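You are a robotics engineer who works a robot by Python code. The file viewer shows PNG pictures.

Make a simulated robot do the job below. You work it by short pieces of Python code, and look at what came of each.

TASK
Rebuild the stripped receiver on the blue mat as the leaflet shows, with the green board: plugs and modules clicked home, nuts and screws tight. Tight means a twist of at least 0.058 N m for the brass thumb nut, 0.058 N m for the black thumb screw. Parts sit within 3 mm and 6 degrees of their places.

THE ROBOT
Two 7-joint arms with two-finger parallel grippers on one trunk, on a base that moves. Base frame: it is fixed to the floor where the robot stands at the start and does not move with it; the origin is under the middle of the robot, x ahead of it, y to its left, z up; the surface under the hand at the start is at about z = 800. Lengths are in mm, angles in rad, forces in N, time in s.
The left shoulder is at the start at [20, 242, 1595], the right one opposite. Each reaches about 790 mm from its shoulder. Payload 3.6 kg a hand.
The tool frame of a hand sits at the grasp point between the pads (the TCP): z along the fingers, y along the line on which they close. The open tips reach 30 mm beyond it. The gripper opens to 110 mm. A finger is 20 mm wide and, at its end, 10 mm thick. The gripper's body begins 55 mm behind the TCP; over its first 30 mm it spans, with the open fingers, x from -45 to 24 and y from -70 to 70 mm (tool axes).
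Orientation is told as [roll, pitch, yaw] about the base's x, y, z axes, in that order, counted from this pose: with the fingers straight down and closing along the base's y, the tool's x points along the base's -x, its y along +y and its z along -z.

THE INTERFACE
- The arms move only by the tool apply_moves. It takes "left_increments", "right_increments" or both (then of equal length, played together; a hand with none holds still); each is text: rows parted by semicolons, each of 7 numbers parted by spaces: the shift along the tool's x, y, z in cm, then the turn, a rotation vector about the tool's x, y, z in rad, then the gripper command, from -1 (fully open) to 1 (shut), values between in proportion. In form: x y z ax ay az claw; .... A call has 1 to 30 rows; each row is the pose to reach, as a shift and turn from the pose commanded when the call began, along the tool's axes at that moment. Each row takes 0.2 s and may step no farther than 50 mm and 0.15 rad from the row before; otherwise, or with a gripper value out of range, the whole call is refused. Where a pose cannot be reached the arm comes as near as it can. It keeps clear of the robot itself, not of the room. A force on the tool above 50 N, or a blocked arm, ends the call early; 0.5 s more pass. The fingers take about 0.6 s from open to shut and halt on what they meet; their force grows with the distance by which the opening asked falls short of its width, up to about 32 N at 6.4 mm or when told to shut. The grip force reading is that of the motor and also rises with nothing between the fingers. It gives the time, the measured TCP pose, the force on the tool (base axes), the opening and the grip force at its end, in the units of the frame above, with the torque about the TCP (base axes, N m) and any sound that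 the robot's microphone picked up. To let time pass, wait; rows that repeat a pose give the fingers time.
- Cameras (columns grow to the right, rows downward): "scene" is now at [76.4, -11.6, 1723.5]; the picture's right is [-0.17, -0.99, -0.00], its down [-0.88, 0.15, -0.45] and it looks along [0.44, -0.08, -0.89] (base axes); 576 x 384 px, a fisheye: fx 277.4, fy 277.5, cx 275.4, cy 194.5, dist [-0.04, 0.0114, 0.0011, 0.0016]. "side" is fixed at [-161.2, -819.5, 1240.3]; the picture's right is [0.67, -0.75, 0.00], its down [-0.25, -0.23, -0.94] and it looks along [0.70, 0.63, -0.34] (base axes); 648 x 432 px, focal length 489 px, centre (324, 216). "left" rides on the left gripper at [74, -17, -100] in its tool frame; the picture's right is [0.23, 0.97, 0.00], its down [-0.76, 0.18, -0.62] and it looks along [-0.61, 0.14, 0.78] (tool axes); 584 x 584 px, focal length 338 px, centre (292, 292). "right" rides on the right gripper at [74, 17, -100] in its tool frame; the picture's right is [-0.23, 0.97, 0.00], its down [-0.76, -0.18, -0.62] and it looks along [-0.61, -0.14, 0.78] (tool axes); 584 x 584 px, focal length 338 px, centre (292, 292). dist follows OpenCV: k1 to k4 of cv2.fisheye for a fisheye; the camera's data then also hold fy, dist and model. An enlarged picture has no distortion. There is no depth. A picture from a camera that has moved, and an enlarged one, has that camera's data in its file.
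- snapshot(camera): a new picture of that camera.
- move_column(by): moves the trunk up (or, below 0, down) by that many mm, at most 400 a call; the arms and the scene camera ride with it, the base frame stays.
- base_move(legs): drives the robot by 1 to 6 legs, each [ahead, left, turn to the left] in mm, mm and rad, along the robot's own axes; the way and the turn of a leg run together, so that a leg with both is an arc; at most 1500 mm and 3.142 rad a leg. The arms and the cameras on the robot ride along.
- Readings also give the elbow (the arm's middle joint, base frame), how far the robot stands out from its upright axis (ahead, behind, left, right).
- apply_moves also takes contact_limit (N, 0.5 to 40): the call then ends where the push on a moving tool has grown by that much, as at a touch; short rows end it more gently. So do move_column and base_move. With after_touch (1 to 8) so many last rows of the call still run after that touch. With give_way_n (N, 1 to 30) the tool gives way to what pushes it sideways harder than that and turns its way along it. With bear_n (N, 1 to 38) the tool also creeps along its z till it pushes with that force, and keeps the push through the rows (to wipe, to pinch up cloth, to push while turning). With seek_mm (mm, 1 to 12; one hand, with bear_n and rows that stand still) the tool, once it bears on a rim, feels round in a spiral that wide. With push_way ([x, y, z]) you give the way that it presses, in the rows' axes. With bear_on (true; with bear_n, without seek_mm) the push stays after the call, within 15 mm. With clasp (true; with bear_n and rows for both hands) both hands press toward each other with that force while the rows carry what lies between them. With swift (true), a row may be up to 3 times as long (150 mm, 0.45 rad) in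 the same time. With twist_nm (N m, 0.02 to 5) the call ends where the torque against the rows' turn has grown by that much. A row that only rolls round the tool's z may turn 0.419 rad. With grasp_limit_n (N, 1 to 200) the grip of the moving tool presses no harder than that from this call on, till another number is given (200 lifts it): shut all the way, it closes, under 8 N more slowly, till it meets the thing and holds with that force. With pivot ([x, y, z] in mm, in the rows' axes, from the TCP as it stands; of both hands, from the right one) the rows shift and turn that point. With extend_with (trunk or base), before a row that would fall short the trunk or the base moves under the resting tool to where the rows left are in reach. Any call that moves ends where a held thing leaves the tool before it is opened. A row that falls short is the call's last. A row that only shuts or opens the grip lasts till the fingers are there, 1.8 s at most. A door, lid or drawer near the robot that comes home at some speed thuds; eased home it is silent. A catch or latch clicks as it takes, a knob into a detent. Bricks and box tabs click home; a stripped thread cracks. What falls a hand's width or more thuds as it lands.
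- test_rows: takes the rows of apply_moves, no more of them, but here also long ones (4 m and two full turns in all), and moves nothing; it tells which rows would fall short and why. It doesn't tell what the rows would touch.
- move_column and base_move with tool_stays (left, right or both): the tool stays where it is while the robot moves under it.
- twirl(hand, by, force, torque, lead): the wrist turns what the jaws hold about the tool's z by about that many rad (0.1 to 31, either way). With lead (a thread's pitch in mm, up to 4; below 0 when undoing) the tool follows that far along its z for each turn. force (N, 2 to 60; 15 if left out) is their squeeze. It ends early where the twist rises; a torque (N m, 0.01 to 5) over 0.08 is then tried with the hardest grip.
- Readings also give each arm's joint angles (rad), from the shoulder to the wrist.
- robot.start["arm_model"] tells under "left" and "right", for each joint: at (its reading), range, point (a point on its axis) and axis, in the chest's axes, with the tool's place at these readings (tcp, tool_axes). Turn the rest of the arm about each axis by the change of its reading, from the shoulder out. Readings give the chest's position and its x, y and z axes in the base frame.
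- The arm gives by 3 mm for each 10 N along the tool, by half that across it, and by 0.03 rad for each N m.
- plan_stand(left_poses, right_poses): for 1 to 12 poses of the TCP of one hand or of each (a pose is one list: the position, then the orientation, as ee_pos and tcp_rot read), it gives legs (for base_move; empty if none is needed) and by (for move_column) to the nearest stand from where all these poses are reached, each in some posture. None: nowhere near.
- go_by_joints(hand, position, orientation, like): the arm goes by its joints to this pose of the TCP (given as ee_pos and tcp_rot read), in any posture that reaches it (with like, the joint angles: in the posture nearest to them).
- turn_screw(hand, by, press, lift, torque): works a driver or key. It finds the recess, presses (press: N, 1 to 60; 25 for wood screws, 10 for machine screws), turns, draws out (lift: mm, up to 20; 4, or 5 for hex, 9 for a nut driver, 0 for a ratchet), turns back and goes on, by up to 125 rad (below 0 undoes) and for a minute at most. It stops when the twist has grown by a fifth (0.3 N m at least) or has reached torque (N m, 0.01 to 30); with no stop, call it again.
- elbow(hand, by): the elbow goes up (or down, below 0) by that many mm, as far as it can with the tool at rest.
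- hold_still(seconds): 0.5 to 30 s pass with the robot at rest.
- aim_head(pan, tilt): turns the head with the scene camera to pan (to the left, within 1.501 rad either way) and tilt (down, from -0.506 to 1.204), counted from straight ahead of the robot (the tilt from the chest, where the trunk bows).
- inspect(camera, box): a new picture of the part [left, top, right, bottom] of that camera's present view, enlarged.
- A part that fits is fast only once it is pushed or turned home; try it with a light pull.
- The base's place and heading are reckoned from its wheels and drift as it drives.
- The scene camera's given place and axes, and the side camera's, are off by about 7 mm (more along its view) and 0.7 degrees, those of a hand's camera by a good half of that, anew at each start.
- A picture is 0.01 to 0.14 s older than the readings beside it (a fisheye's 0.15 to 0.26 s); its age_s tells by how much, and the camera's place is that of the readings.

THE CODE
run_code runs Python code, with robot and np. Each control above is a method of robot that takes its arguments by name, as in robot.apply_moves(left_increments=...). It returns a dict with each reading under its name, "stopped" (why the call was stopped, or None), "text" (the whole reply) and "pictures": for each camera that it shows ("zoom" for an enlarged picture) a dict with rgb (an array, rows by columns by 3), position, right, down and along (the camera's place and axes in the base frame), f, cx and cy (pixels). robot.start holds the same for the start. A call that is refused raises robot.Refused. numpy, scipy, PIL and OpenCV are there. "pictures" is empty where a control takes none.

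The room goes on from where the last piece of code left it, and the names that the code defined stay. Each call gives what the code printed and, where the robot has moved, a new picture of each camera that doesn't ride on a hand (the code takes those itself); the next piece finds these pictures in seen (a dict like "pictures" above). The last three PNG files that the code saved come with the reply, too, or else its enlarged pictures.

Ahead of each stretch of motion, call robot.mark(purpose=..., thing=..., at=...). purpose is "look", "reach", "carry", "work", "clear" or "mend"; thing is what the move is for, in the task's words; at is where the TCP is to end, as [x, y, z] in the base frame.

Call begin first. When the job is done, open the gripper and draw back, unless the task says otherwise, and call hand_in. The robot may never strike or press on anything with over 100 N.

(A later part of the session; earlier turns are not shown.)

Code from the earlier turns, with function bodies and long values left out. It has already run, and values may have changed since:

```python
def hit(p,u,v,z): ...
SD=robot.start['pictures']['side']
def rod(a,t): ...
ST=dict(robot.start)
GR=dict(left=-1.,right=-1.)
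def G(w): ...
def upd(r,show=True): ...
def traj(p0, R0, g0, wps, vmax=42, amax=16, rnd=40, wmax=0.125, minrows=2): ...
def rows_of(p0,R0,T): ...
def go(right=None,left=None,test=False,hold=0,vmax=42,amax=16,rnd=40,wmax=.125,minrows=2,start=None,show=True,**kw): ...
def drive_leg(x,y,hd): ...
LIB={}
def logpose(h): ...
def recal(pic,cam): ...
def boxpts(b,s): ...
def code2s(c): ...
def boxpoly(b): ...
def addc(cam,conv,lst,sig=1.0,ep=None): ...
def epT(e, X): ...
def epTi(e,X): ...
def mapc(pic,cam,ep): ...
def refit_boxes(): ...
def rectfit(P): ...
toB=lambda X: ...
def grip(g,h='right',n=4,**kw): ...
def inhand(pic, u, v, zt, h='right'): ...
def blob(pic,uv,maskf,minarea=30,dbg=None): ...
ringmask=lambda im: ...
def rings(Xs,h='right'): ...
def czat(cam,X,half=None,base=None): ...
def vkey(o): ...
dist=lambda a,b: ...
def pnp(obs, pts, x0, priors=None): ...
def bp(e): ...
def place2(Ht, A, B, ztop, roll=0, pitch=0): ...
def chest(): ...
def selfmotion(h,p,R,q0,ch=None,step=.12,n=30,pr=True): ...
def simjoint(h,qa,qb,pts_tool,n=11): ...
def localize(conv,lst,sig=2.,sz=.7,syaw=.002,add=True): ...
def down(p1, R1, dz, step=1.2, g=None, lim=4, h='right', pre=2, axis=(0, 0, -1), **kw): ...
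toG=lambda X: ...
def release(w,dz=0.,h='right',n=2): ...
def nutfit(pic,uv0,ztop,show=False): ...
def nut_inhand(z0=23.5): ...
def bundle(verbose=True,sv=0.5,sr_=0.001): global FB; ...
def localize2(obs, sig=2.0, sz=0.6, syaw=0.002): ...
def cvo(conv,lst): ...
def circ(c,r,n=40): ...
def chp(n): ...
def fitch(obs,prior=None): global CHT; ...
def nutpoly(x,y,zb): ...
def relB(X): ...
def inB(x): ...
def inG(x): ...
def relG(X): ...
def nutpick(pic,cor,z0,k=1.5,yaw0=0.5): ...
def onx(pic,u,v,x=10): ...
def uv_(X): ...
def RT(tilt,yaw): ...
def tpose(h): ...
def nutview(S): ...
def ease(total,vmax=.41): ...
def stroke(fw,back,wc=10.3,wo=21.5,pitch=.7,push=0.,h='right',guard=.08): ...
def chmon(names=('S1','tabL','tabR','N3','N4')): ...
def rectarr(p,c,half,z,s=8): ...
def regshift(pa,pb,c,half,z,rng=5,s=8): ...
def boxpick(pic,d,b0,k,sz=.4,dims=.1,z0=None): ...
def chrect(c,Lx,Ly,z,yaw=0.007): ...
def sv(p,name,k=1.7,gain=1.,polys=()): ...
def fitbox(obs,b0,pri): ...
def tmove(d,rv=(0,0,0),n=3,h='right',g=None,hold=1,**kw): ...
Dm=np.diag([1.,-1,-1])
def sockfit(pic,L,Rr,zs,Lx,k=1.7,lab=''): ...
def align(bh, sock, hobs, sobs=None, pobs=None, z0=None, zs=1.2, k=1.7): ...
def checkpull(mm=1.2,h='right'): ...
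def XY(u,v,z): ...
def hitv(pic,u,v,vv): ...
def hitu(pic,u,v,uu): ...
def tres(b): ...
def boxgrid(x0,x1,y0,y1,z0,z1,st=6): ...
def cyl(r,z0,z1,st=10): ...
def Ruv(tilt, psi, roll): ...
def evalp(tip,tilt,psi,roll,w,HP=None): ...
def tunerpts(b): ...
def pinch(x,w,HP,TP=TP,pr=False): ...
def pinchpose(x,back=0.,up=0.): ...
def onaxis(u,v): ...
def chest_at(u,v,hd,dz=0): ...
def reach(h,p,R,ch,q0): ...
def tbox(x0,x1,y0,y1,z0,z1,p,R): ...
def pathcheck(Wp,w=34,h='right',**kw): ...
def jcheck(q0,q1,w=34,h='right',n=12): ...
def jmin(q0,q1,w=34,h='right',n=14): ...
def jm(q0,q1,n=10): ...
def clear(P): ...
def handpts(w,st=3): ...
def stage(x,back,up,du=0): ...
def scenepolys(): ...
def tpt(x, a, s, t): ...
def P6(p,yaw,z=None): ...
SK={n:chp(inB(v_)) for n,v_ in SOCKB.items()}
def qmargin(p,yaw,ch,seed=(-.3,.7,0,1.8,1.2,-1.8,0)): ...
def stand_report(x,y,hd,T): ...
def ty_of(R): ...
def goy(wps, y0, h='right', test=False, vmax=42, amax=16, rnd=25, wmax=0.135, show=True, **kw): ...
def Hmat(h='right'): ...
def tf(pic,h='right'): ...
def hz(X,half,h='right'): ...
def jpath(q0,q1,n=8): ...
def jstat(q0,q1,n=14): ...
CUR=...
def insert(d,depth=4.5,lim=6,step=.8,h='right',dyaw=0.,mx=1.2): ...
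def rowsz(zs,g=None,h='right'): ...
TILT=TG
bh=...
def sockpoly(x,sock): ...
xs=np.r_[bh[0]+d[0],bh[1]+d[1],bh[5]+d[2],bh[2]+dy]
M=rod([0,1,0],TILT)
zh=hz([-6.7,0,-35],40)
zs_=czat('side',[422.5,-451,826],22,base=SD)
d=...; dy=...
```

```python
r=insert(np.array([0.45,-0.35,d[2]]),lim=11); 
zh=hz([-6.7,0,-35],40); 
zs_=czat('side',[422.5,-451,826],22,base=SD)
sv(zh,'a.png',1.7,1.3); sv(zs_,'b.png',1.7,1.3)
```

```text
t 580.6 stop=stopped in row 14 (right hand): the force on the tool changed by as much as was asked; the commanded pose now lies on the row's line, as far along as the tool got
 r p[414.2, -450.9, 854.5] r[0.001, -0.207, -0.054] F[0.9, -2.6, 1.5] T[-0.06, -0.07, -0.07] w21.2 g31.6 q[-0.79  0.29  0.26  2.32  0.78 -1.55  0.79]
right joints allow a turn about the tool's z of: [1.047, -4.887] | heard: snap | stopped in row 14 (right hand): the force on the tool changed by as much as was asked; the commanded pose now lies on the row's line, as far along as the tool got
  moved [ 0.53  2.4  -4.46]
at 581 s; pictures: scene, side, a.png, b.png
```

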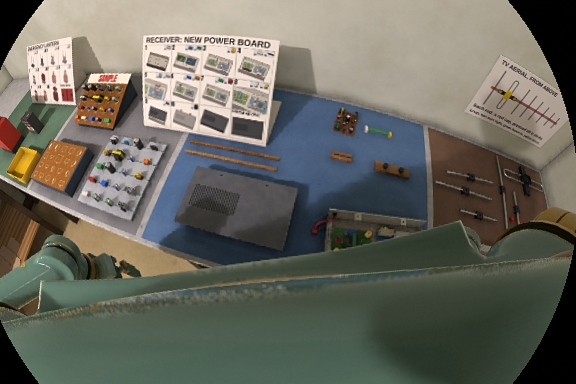

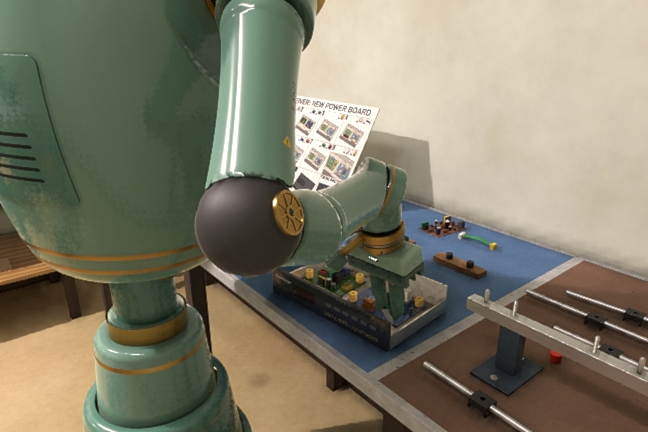

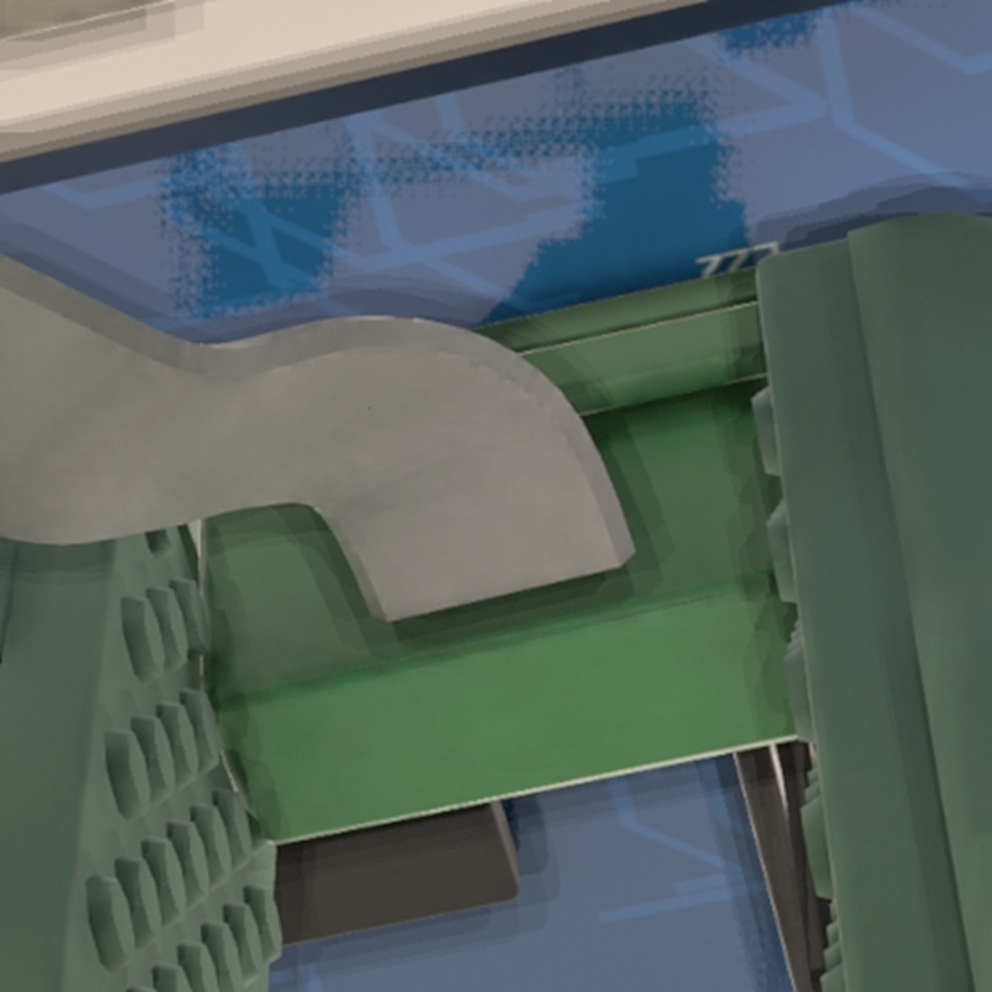

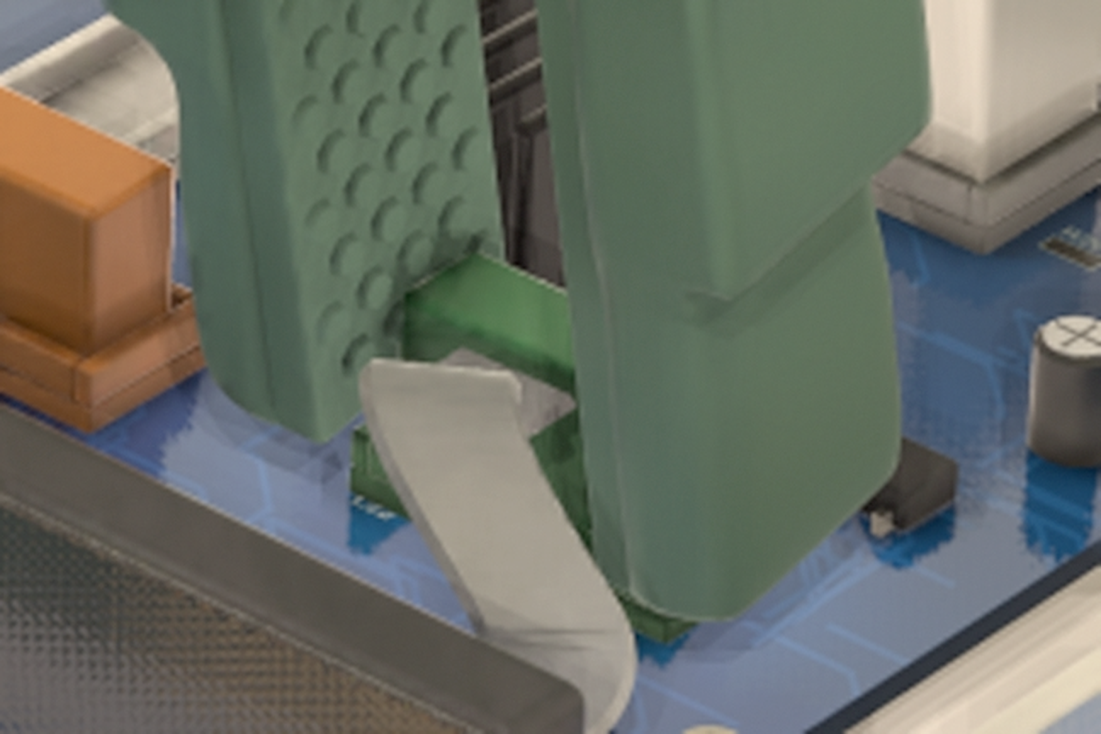

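```python
def lightpull(mm=0.9,F=None,h='right'):
    # pull straight up, easing off the side load that the last reading shows
    F=np.array(ST[h+'_ft_force'] if F is None else F,float); p,R=tpose(h)
    s=np.clip(F[:2]*0.15*0.8,-.5,.5); 
    rows=['%s 0 0 0 %.4f'%(' '.join('%.4f'%x for x in R.T@np.r_[s,z]/10),GR[h]) for z in (mm*.4,mm*.8,mm,mm,mm)]
    r=robot.apply_moves(**{h+'_increments':'; '.join(rows)}); upd(r); print('  mean force',r.get(h+'_mean force')); return r
r=lightpull(0.9)
```

```text
t 581.7 stop=None
 r p[413.9, -450.8, 854.6] r[0.001, -0.207, -0.054] F[2.5, -2.2, -1.4] T[-0.08, -0.09, -0.01] w21.2 g32.3 q[-0.79  0.29  0.26  2.32  0.78 -1.55  0.79]
right joints allow a turn about the tool's z of: [1.047, -4.887]
  mean force [2.39, -2.49, -1.65]
at 582 s; pictures: scene, side
```

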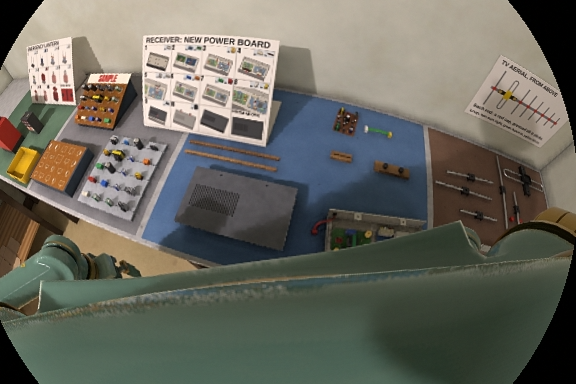

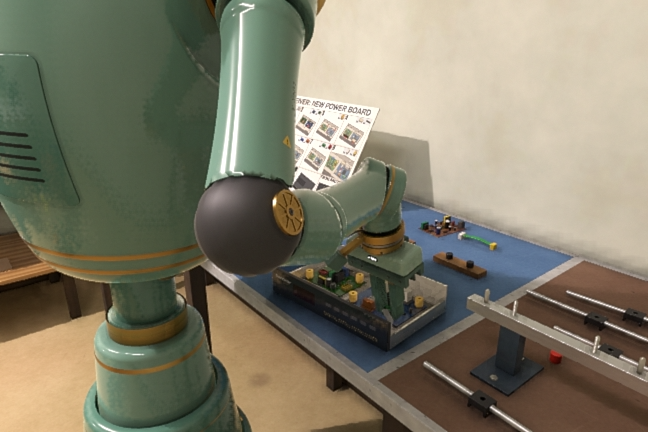

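```python
robot.mark(purpose='clear',thing='green plug',at=[414,-451,885])
r=robot.apply_moves(right_increments=rowsz([0.5],g=GR['right'])+'; '+rowsz([0.5,0.5],g=G(27.5))); GR['right']=G(27.5); upd(r)
z3=mapc(robot.inspect(camera='scene',box=[305,215,345,248])['pictures']['zoom'],'scene',CUR); sv(z3,'c.png',1.7,1.3)
print(z3['rgb'].shape)
```

```text
t 582.6 stop=None
 r p[414.0, -449.5, 854.1] r[0.001, -0.207, -0.054] F[0.2, -0.3, -0.3] T[-0.01, -0.03, 0.01] w27.7 g0.0 q[-0.79  0.29  0.26  2.32  0.77 -1.55  0.79]
right joints allow a turn about the tool's z of: [1.047, -4.887]
(576, 576, 3)
at 583 s; pictures: scene, side, c.png
```

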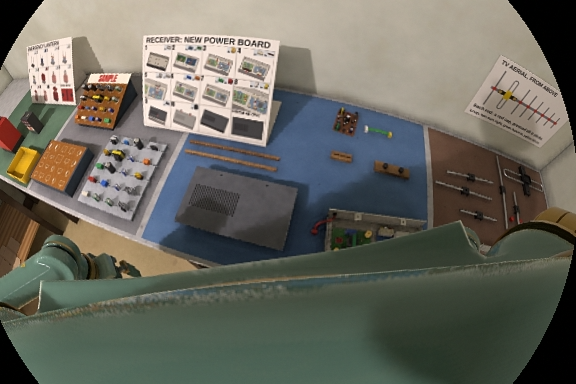

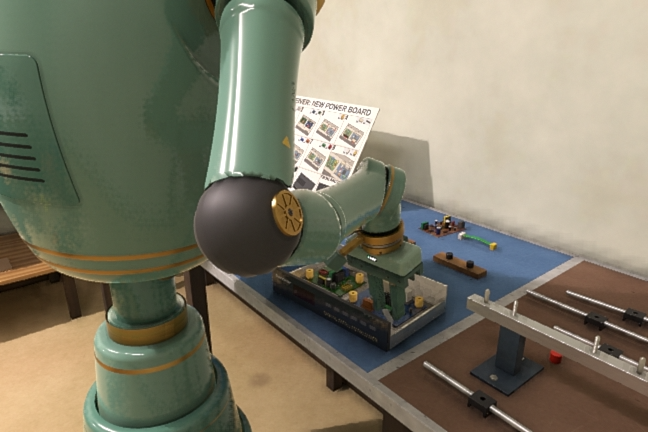

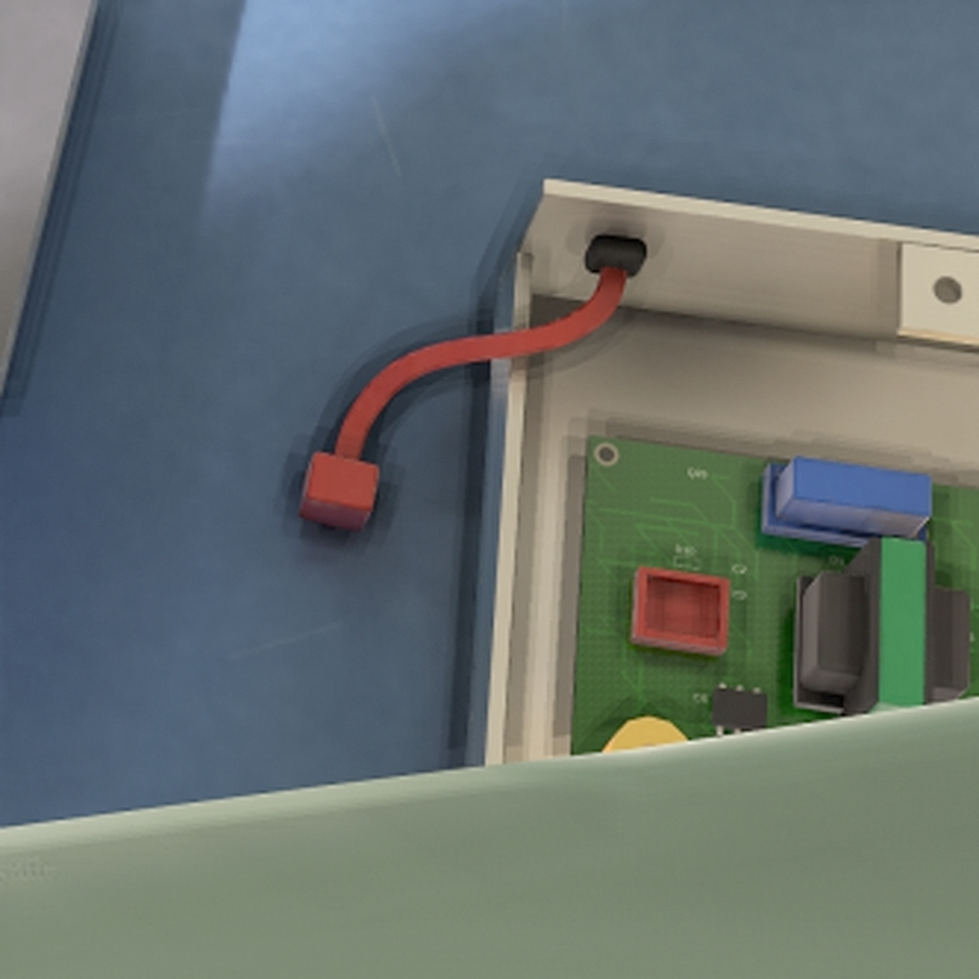

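```python
k=1.7
S_=rectfit([hit(z3,u/k,v/k,820.9) for u,v in((633,635),(727,648),(730,576),(638,567))]); print(S_, SK.get('red'))
P_=rectfit([hit(z3,u/k,v/k,813.1) for u,v in((305,499),(372,510),(379,463),(313,451))]); print(P_)
off=np.array([461.8,-272.9,820.9])-S_[0]; rp=P_[0]+off; print(rp)
# red plug relative to left wall
print(hit(z3,497/k,600/k,825)+off, hit(z3,615/k,258/k,838)+off)
print(Dm)
```

```text
(array([ 464.135, -269.875,  820.9  ]), np.float64(-0.04702889901640727), np.float64(12.67343911743226), np.float64(16.074708148400514)) [ 461.823 -272.906  820.9  ]
(array([ 484.362, -211.586,  813.1  ]), np.float64(-0.10221133112030013), np.float64(9.073047574306328), np.float64(11.922791854723538))
[ 482.028 -214.611  813.1  ]
[ 458.695 -240.166  825.   ] [ 518.792 -258.339  838.   ]
[[ 1.  0.  0.]
 [ 0. -1.  0.]
 [ 0.  0. -1.]]
at 583 s; pictures: none, as the robot has not moved
```

```python
for n,f in(('r15_green','a.png'),('r15_gL','b.png'),('sd_green_in','c.png')):
    print(n,LIB[n]['rgb'].shape, np.round(LIB[n]['position'],1)); sv(LIB[n],f,1.7,1.3)
```

```text
r15_green (584, 584, 3) [ 462.1 -330.   982.3]
r15_gL (584, 584, 3) [ 462.1 -330.   982.3]
sd_green_in (432, 648, 3) [-157.5 -826.7 1239. ]
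at 583 s; pictures: a.png, b.png, c.png
```

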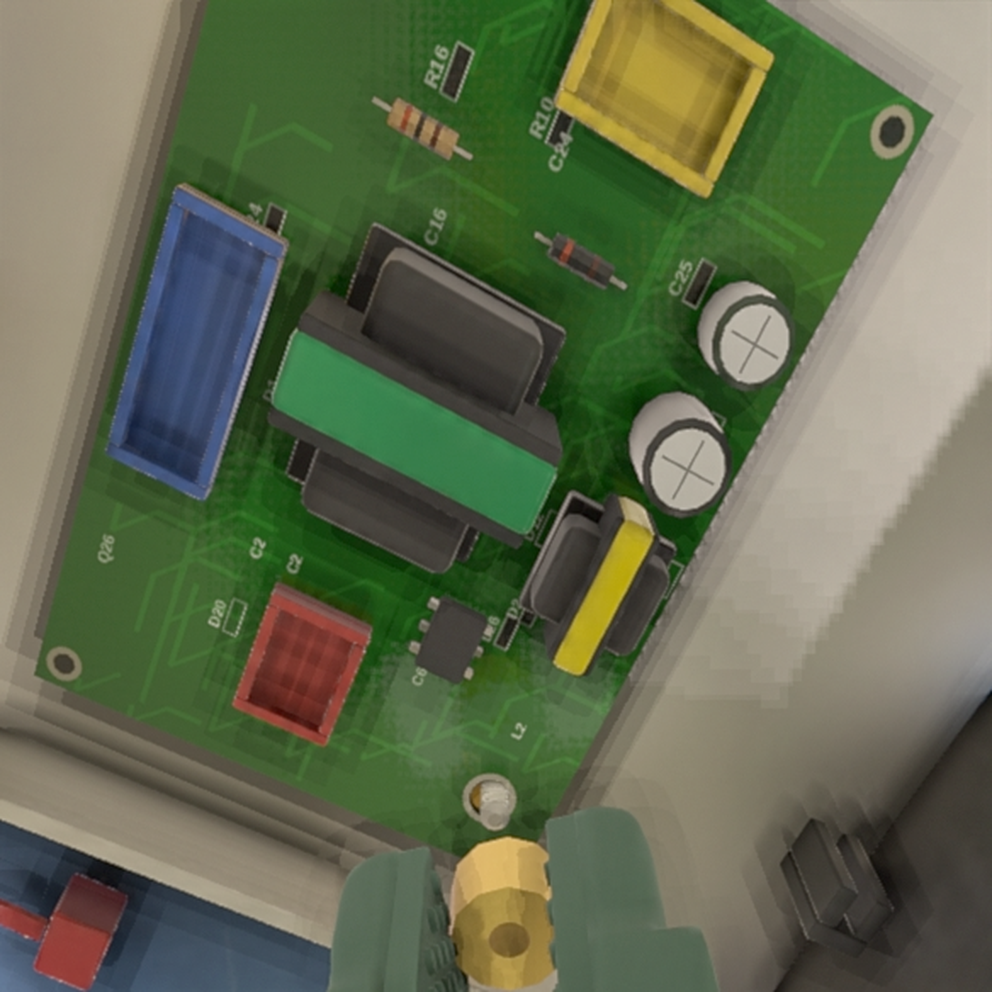

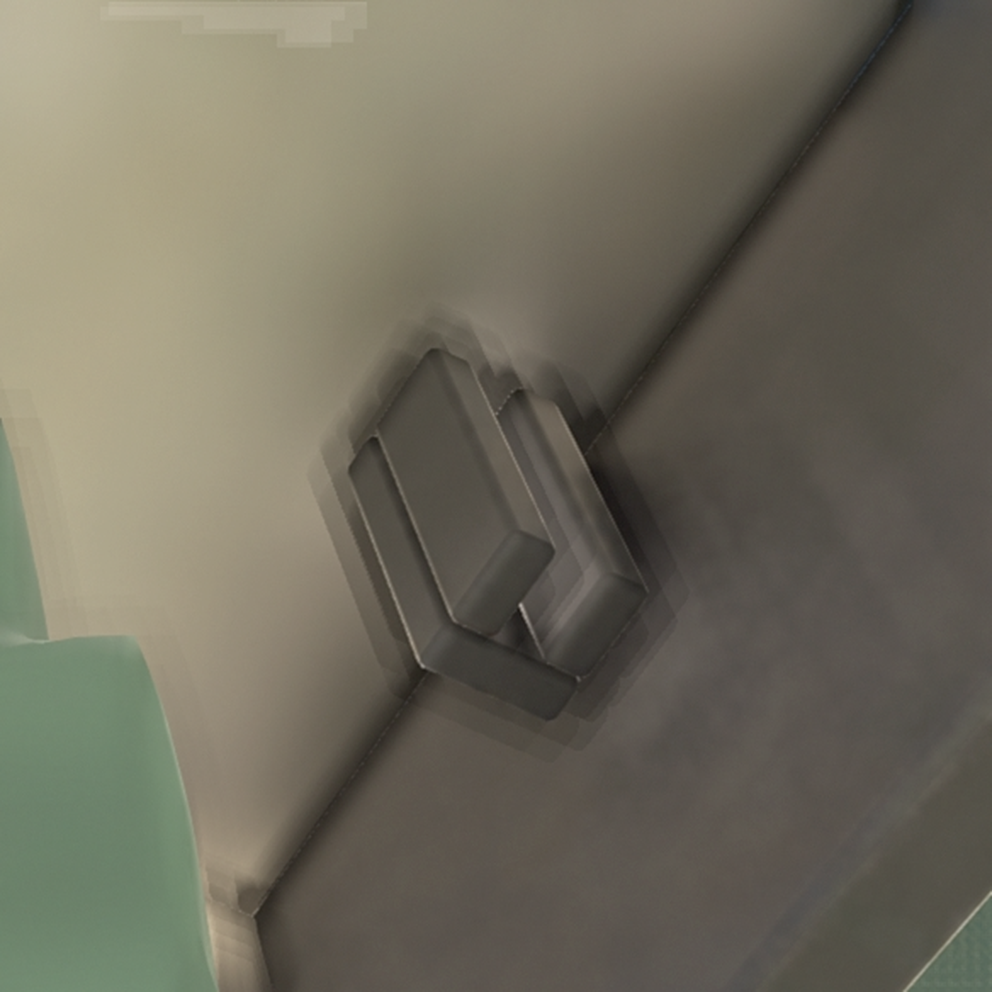

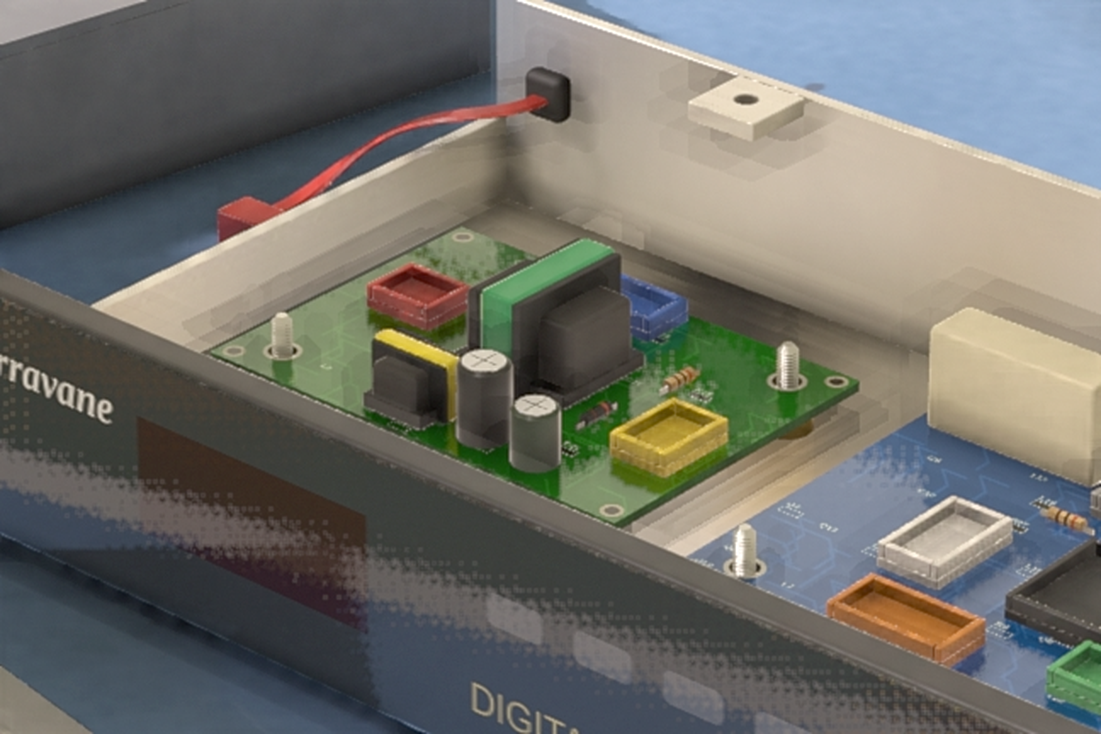

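```python
p,R=tpose('right')
W=[([413.5,-450.5,886],0.2,-0.058,None),([470,-260,890],0.03,-0.1,G(21)),([482,-214.6,880],0,-0.1,G(21)),([482,-214.6,866],0,-0.1,G(21))]
if goy(W,-0.058,test=True,rnd=15):
    robot.mark(purpose='reach',thing='red plug',at=[482,-214.6,866])
    r=goy(W,-0.058,rnd=15); TILT=0
    zh=hz([0,0,-55],26); sv(zh,'a.png',1.7,1.3)
    zg=czat('side',[422.5,-451,826],22,base=SD); sv(zg,'b.png',1.7,1.3)
```

```text
10 rows: every row is in reach
t 585.4 stop=None
 r p[481.2, -216.5, 865.9] r[0.004, 0.001, -0.101] F[0.2, -0.6, 0.6] T[0.03, 0.0, 0.03] w21.2 g0.0 q[-0.12 -0.01 -0.31  2.07  0.88 -2.44  1.58]
right joints allow a turn about the tool's z of: [0.0, -5.236]
  cam-pose [ 482.92 -216.61  866.02] [-0.003 -0.1  ] err [ 0.92 -2.01  0.02]
at 585 s; pictures: scene, side, a.png, b.png
```

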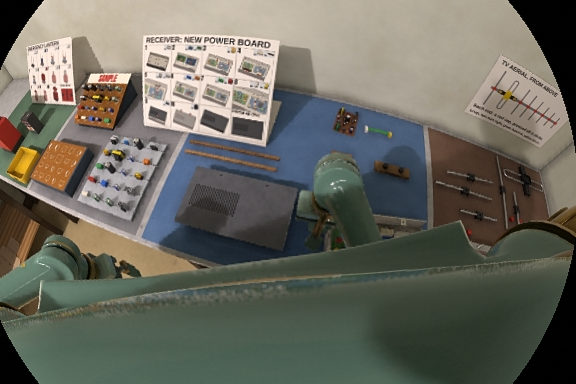

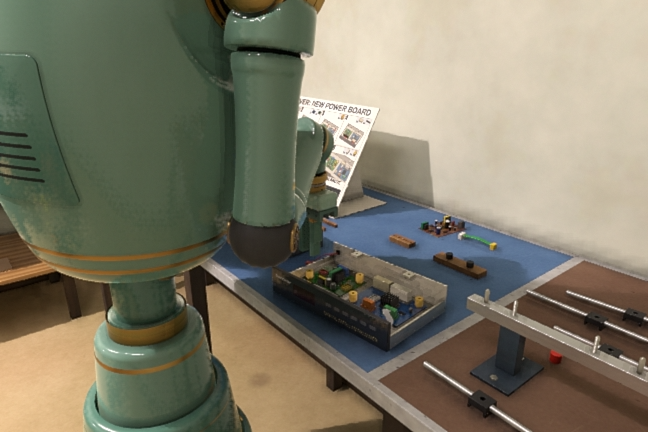

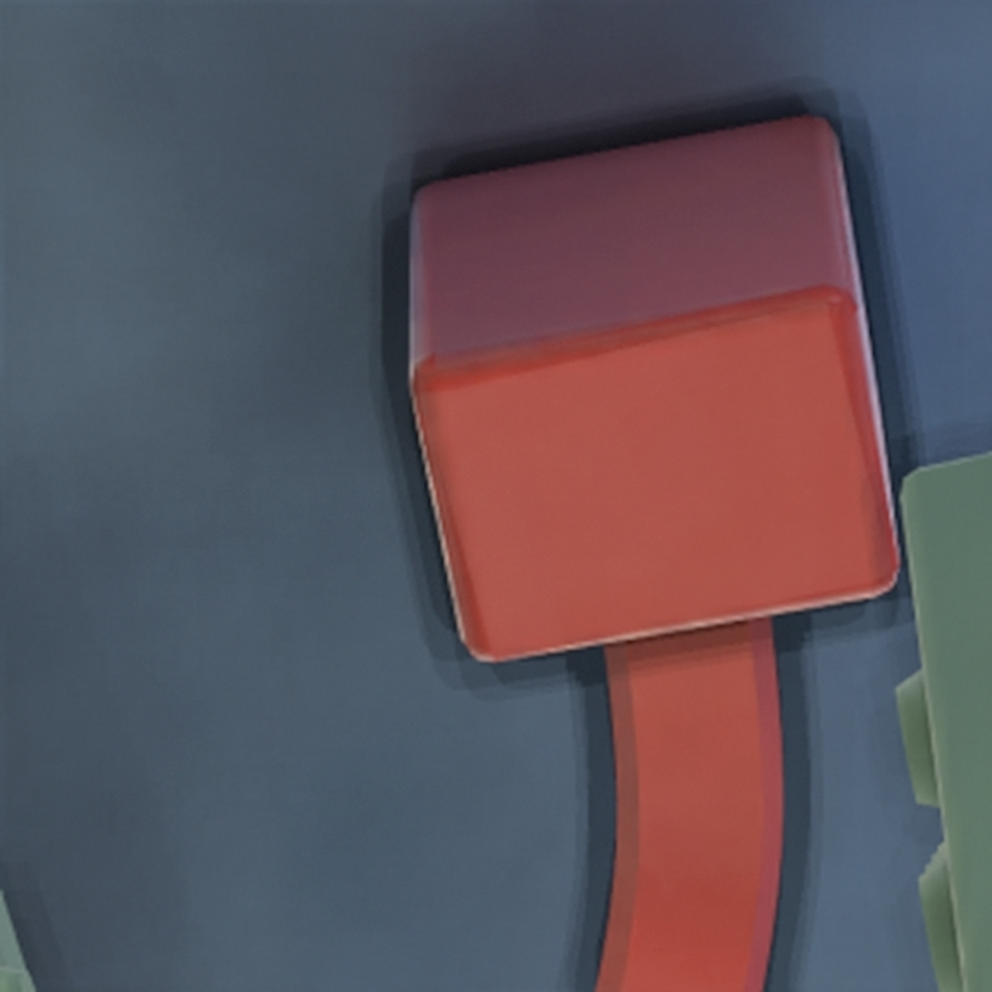

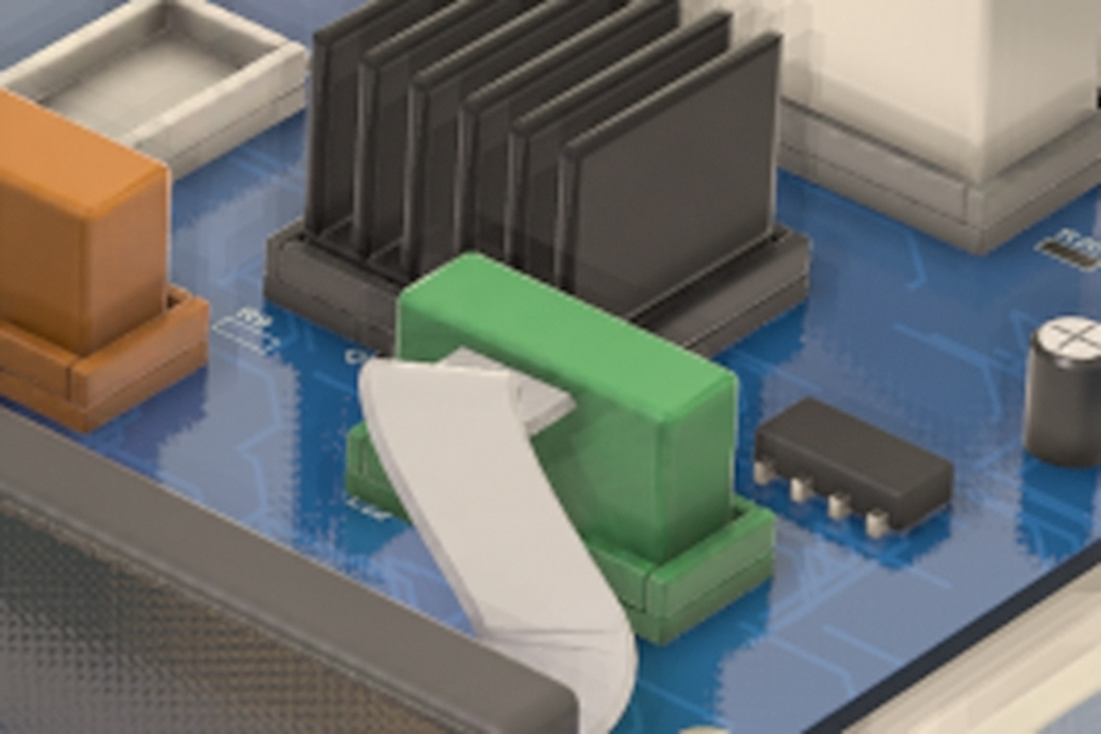

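```python
b=boxpick(zh,{'BLB':(413,186),'BRB':(832,112),'BLT':(410,372),'BRT':(857,285),'FLT':(470,666),'FRT':(903,591)},[0,0,0,8.3,12.05,-65.3,-52.9],1.7,sz=.7,dims=.4)
sv(zh,'a.png',1.7,1.3,boxpoly(b))
```

```text
box [ -0.029  -4.327  -0.045   8.611  11.793 -65.78  -53.686] res [-0.7 -0.5  0.5 -1.8 -0.1 -0.1 -0.6  2.6  0.5 -0.1  0.4 -0.2  0.8 -0.6 -2.  -0.7]
at 585 s; pictures: a.png
```

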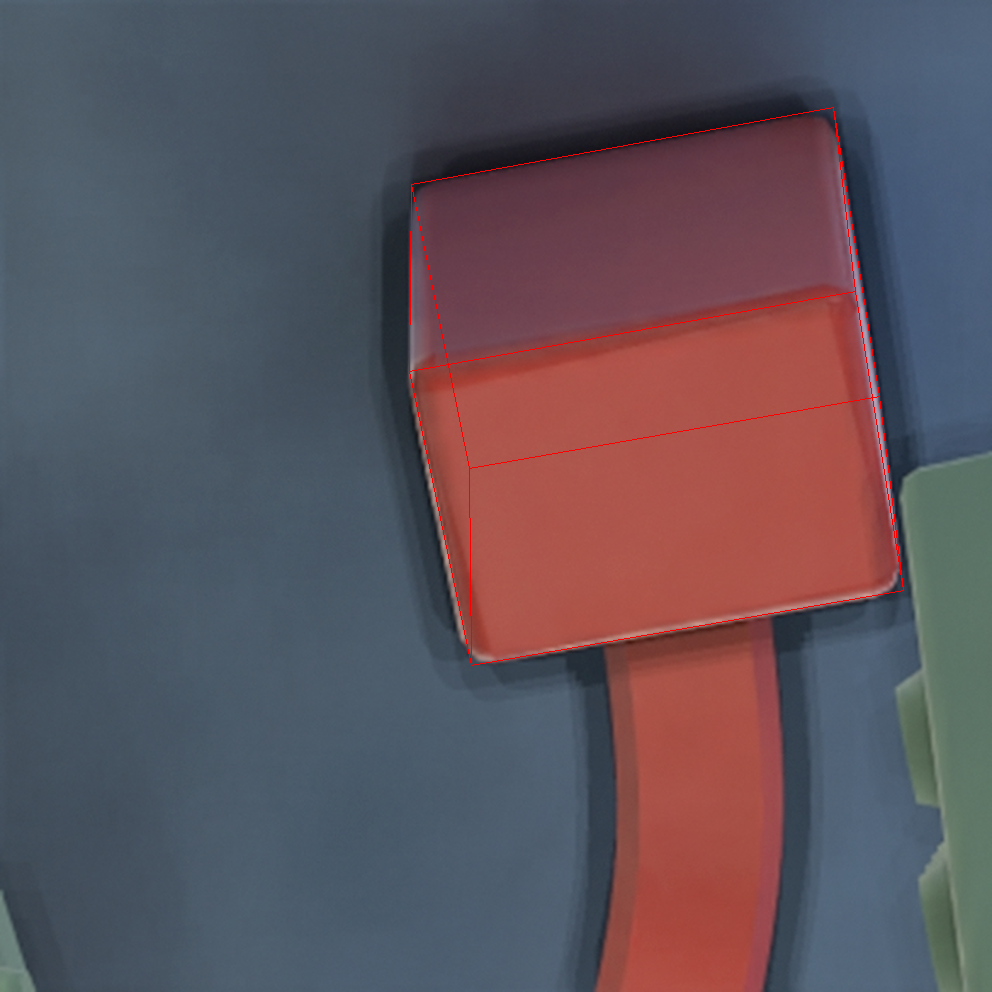

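```python
g=GR['right']
rows='; '.join('%.4f %.4f %.4f 0 0 %.4f %.4f'%(0,.433*a,z/10,.045*a,g) for a,z in((.4,4),(.9,12),(1,21),(1,27),(1,29.8),(1,29.8)))
t=robot.test_rows(right_increments=rows)['text']; print(t)
if 'every row' in t:
    robot.mark(purpose='reach',thing='red plug',at=[482.5,-212,836.3])
    r=robot.apply_moves(right_increments=rows); upd(r)
    r=grip(1.,n=1)
    zh=hz([0,0,-30],24); sv(zh,'a.png',1.7,1.3)
```

```text
every row is in reach
t 586.6 stop=None
 r p[480.9, -210.8, 836.5] r[0.0, 0.004, -0.146] F[0.8, 0.4, 0.1] T[-0.02, -0.01, -0.03] w21.2 g0.1 q[-0.11  0.04 -0.36  1.97  0.79 -2.26  1.57]
right joints allow a turn about the tool's z of: [0.175, -5.236]
t 587.2 stop=None
 r p[480.0, -210.1, 836.8] r[0.001, 0.004, -0.146] F[-0.8, 0.4, -0.4] T[-0.02, 0.0, 0.01] w11.0 g32.6 q[-0.11  0.04 -0.36  1.97  0.79 -2.26  1.57]
right joints allow a turn about the tool's z of: [0.175, -5.236]
at 587 s; pictures: scene, side, a.png
```

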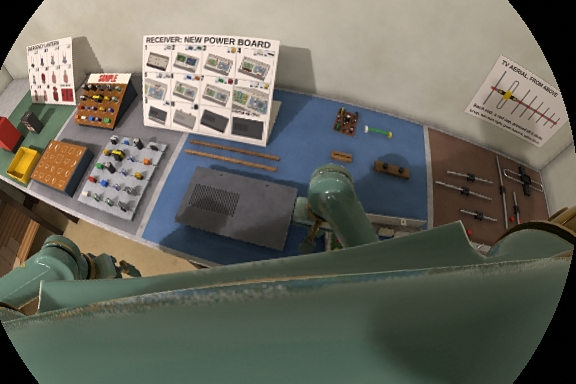

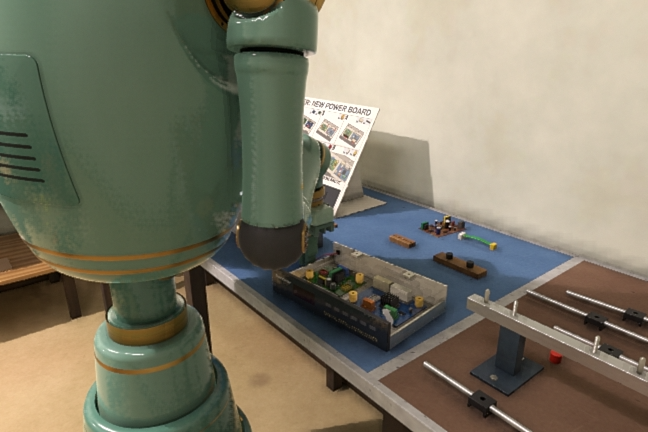

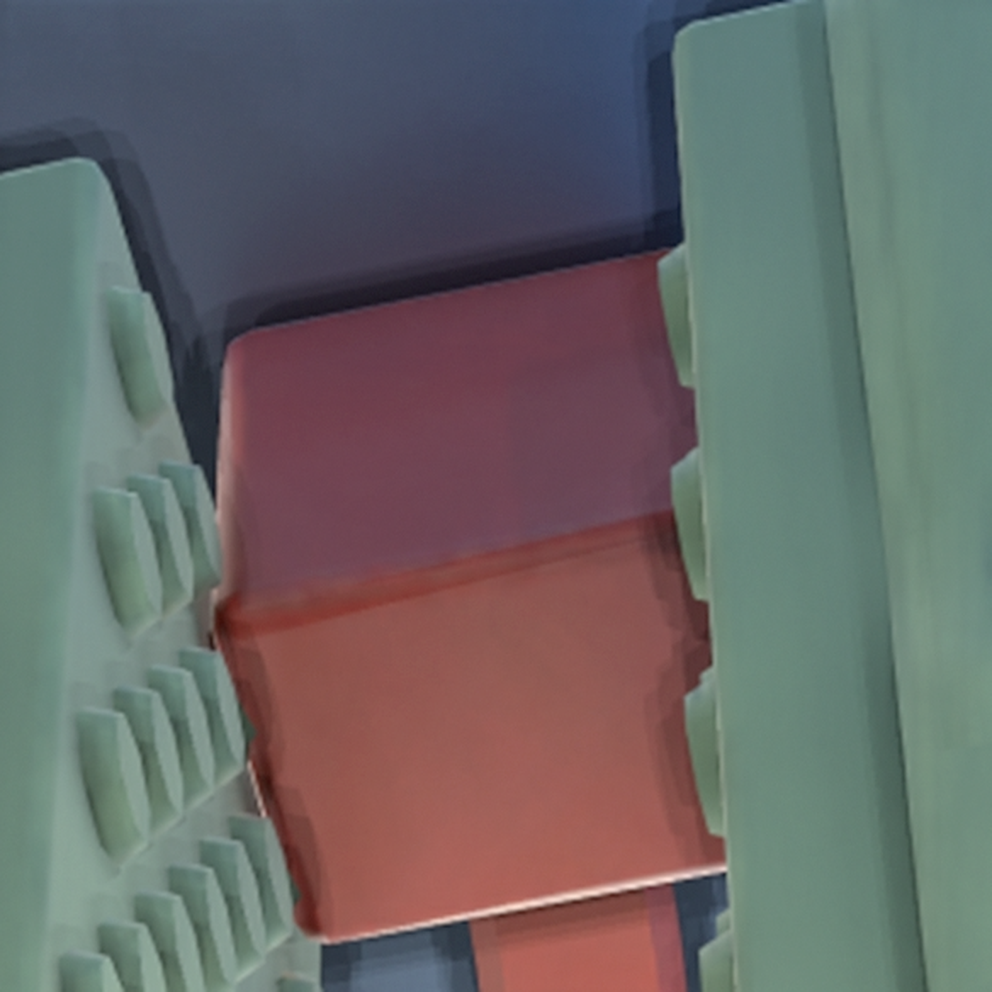

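```python
bh=fitbox([(zh,1.7,{'BLB':(226,334),'BLT':(212,618),'FLT':(305,948)})],[0,0,0,8.6,11.8,-36,-23.8],{1:(0,.2),2:(0,.005),3:(8.6,.15),4:(11.8,.15),5:(-35.9,.5),6:(-23.8,.5)})
sv(zh,'c.png',1.7,1.3,boxpoly(bh))
p,R=tpose('right'); yw=-0.052
tgt=np.r_[SK['red'][:2]+rod([0,0,1],yw)[:2,:2]@[bh[0],bh[1]],820.9-bh[5]+5.5]; print(tgt)
W=[([p[0],p[1],873],0,-0.146,None),([tgt[0],tgt[1],875],0,yw,None),(tgt,0,yw,None)]
if goy(W,-0.146,test=True,rnd=10,vmax=25,amax=10):
    robot.mark(purpose='carry',thing='red plug',at=list(tgt))
    r=goy(W,-0.146,rnd=10,vmax=25,amax=10)
    zh=hz([0,0,-38],30); sv(zh,'a.png',1.7,1.3)
    zs_=czat('side',SK['red']+[0,0,5],20,base=SD); sv(zs_,'b.png',1.7,1.3)
```

```text
box [ -2.146  -0.283  -0.004   8.501  11.721 -36.252 -23.786] res [-1.   0.1 -0.4 -0.   0.9  0.  -1.4 -0.8 -0.7 -0.5 -0.7  0. ]
[ 459.665 -273.076  862.652]
7 rows: every row is in reach
t 589.0 stop=None
 r p[459.0, -272.6, 864.3] r[0.005, 0.0, -0.058] F[-0.2, -0.7, 0.6] T[-0.02, 0.0, 0.0] w11.0 g31.9 q[-0.25  0.11 -0.22  2.2   0.93 -2.37  1.46]
right joints allow a turn about the tool's z of: [0.524, -5.061]
  cam-pose [ 460.27 -273.11  864.2 ] [ 0.001 -0.058] err [ 0.61 -0.04  1.55]
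at 589 s; pictures: scene, side, c.png, a.png, b.png
```

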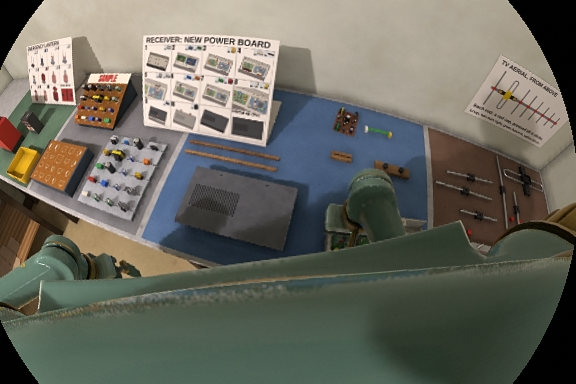

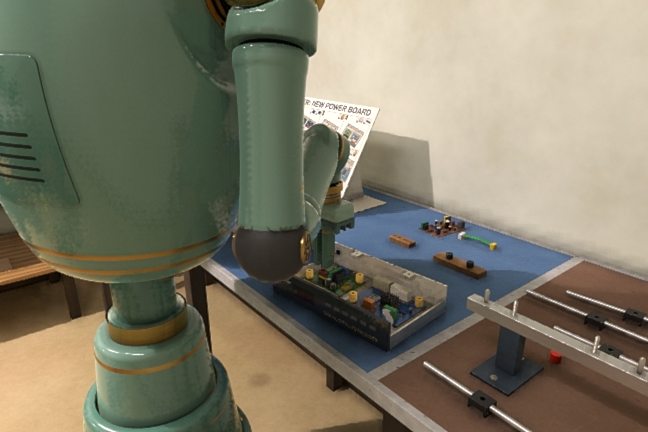

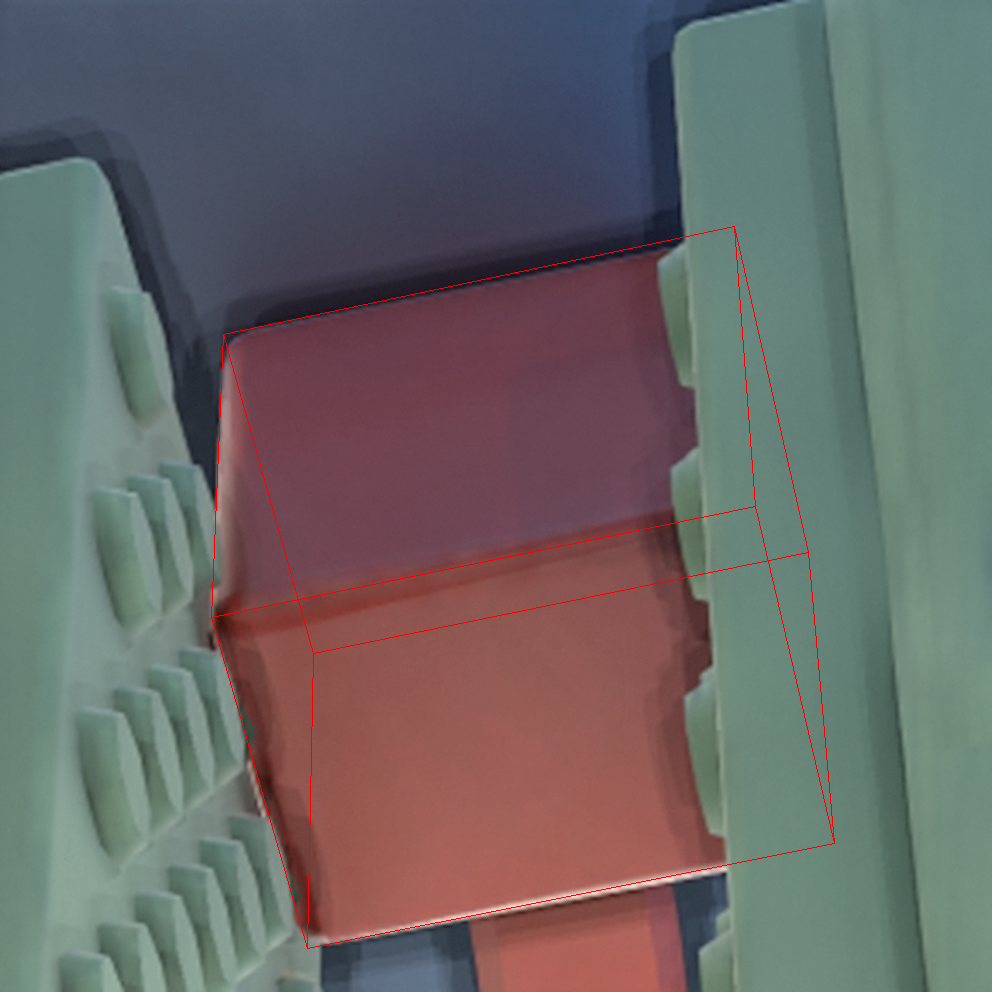

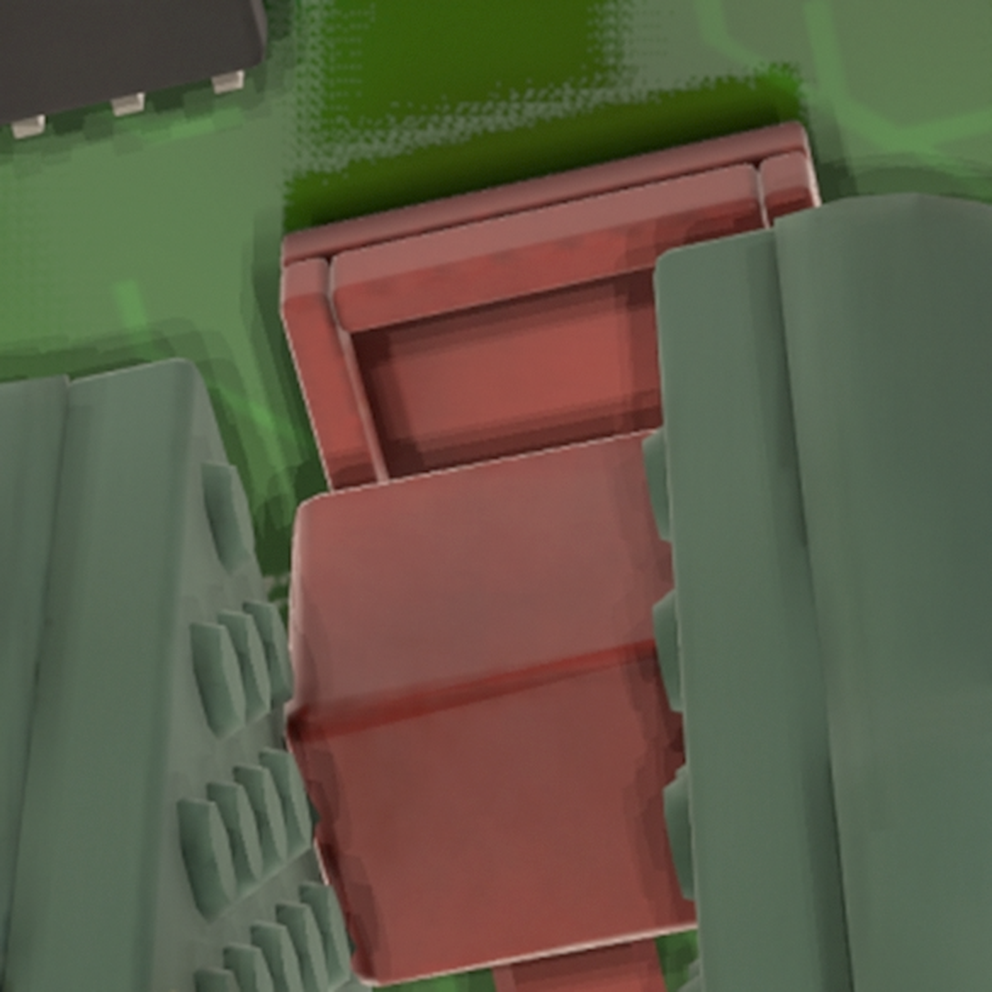

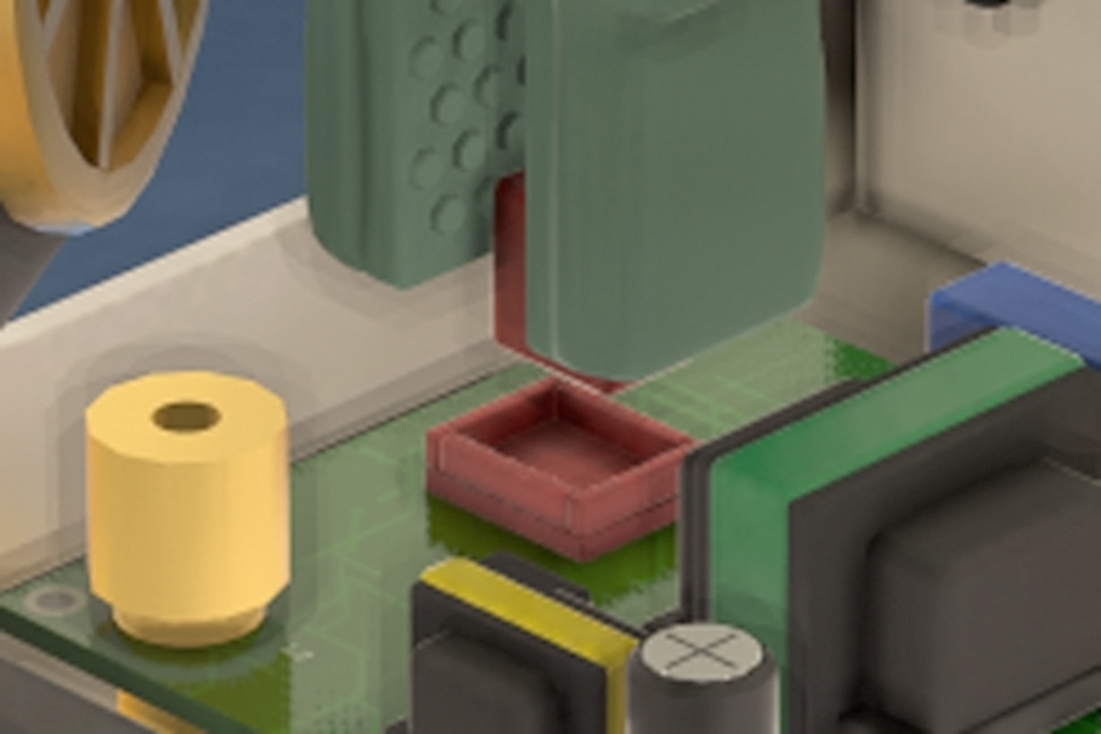

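```python
SR=(12.6,15.9,1.8)
d,dy=align(bh,SR,(zh,{'BLi':(348,334),'BLo':(283,298),'BRo':(811,188)}),(zs_,{'BRo':(427,436),'BLo':(582,496),'FRo':(553,373)}),{'BRB':(495,342),'BRT':(495,182),'BLB':(607,395)},z0=-43.3)
xs=np.r_[bh[0]+d[0],bh[1]+d[1],bh[5]+d[2],bh[2]+dy]
sv(zh,'a.png',1.7,1.3,boxpoly(bh)+sockpoly(xs,SR))
```

```text
socket [ -1.599  -2.244 -43.603  -0.015] offset H [ 0.55 -1.96 -7.35] dyaw -0.011 res [ 0.8  2.  -3.1 -0.8  2.6 -1.3 -0.6 -2.6  0.9  3.3  0.8 -0.3 -1.2 -0.  -1.5 -0.8  1.6  0.4 -0.3]
at 589 s; pictures: a.png
```

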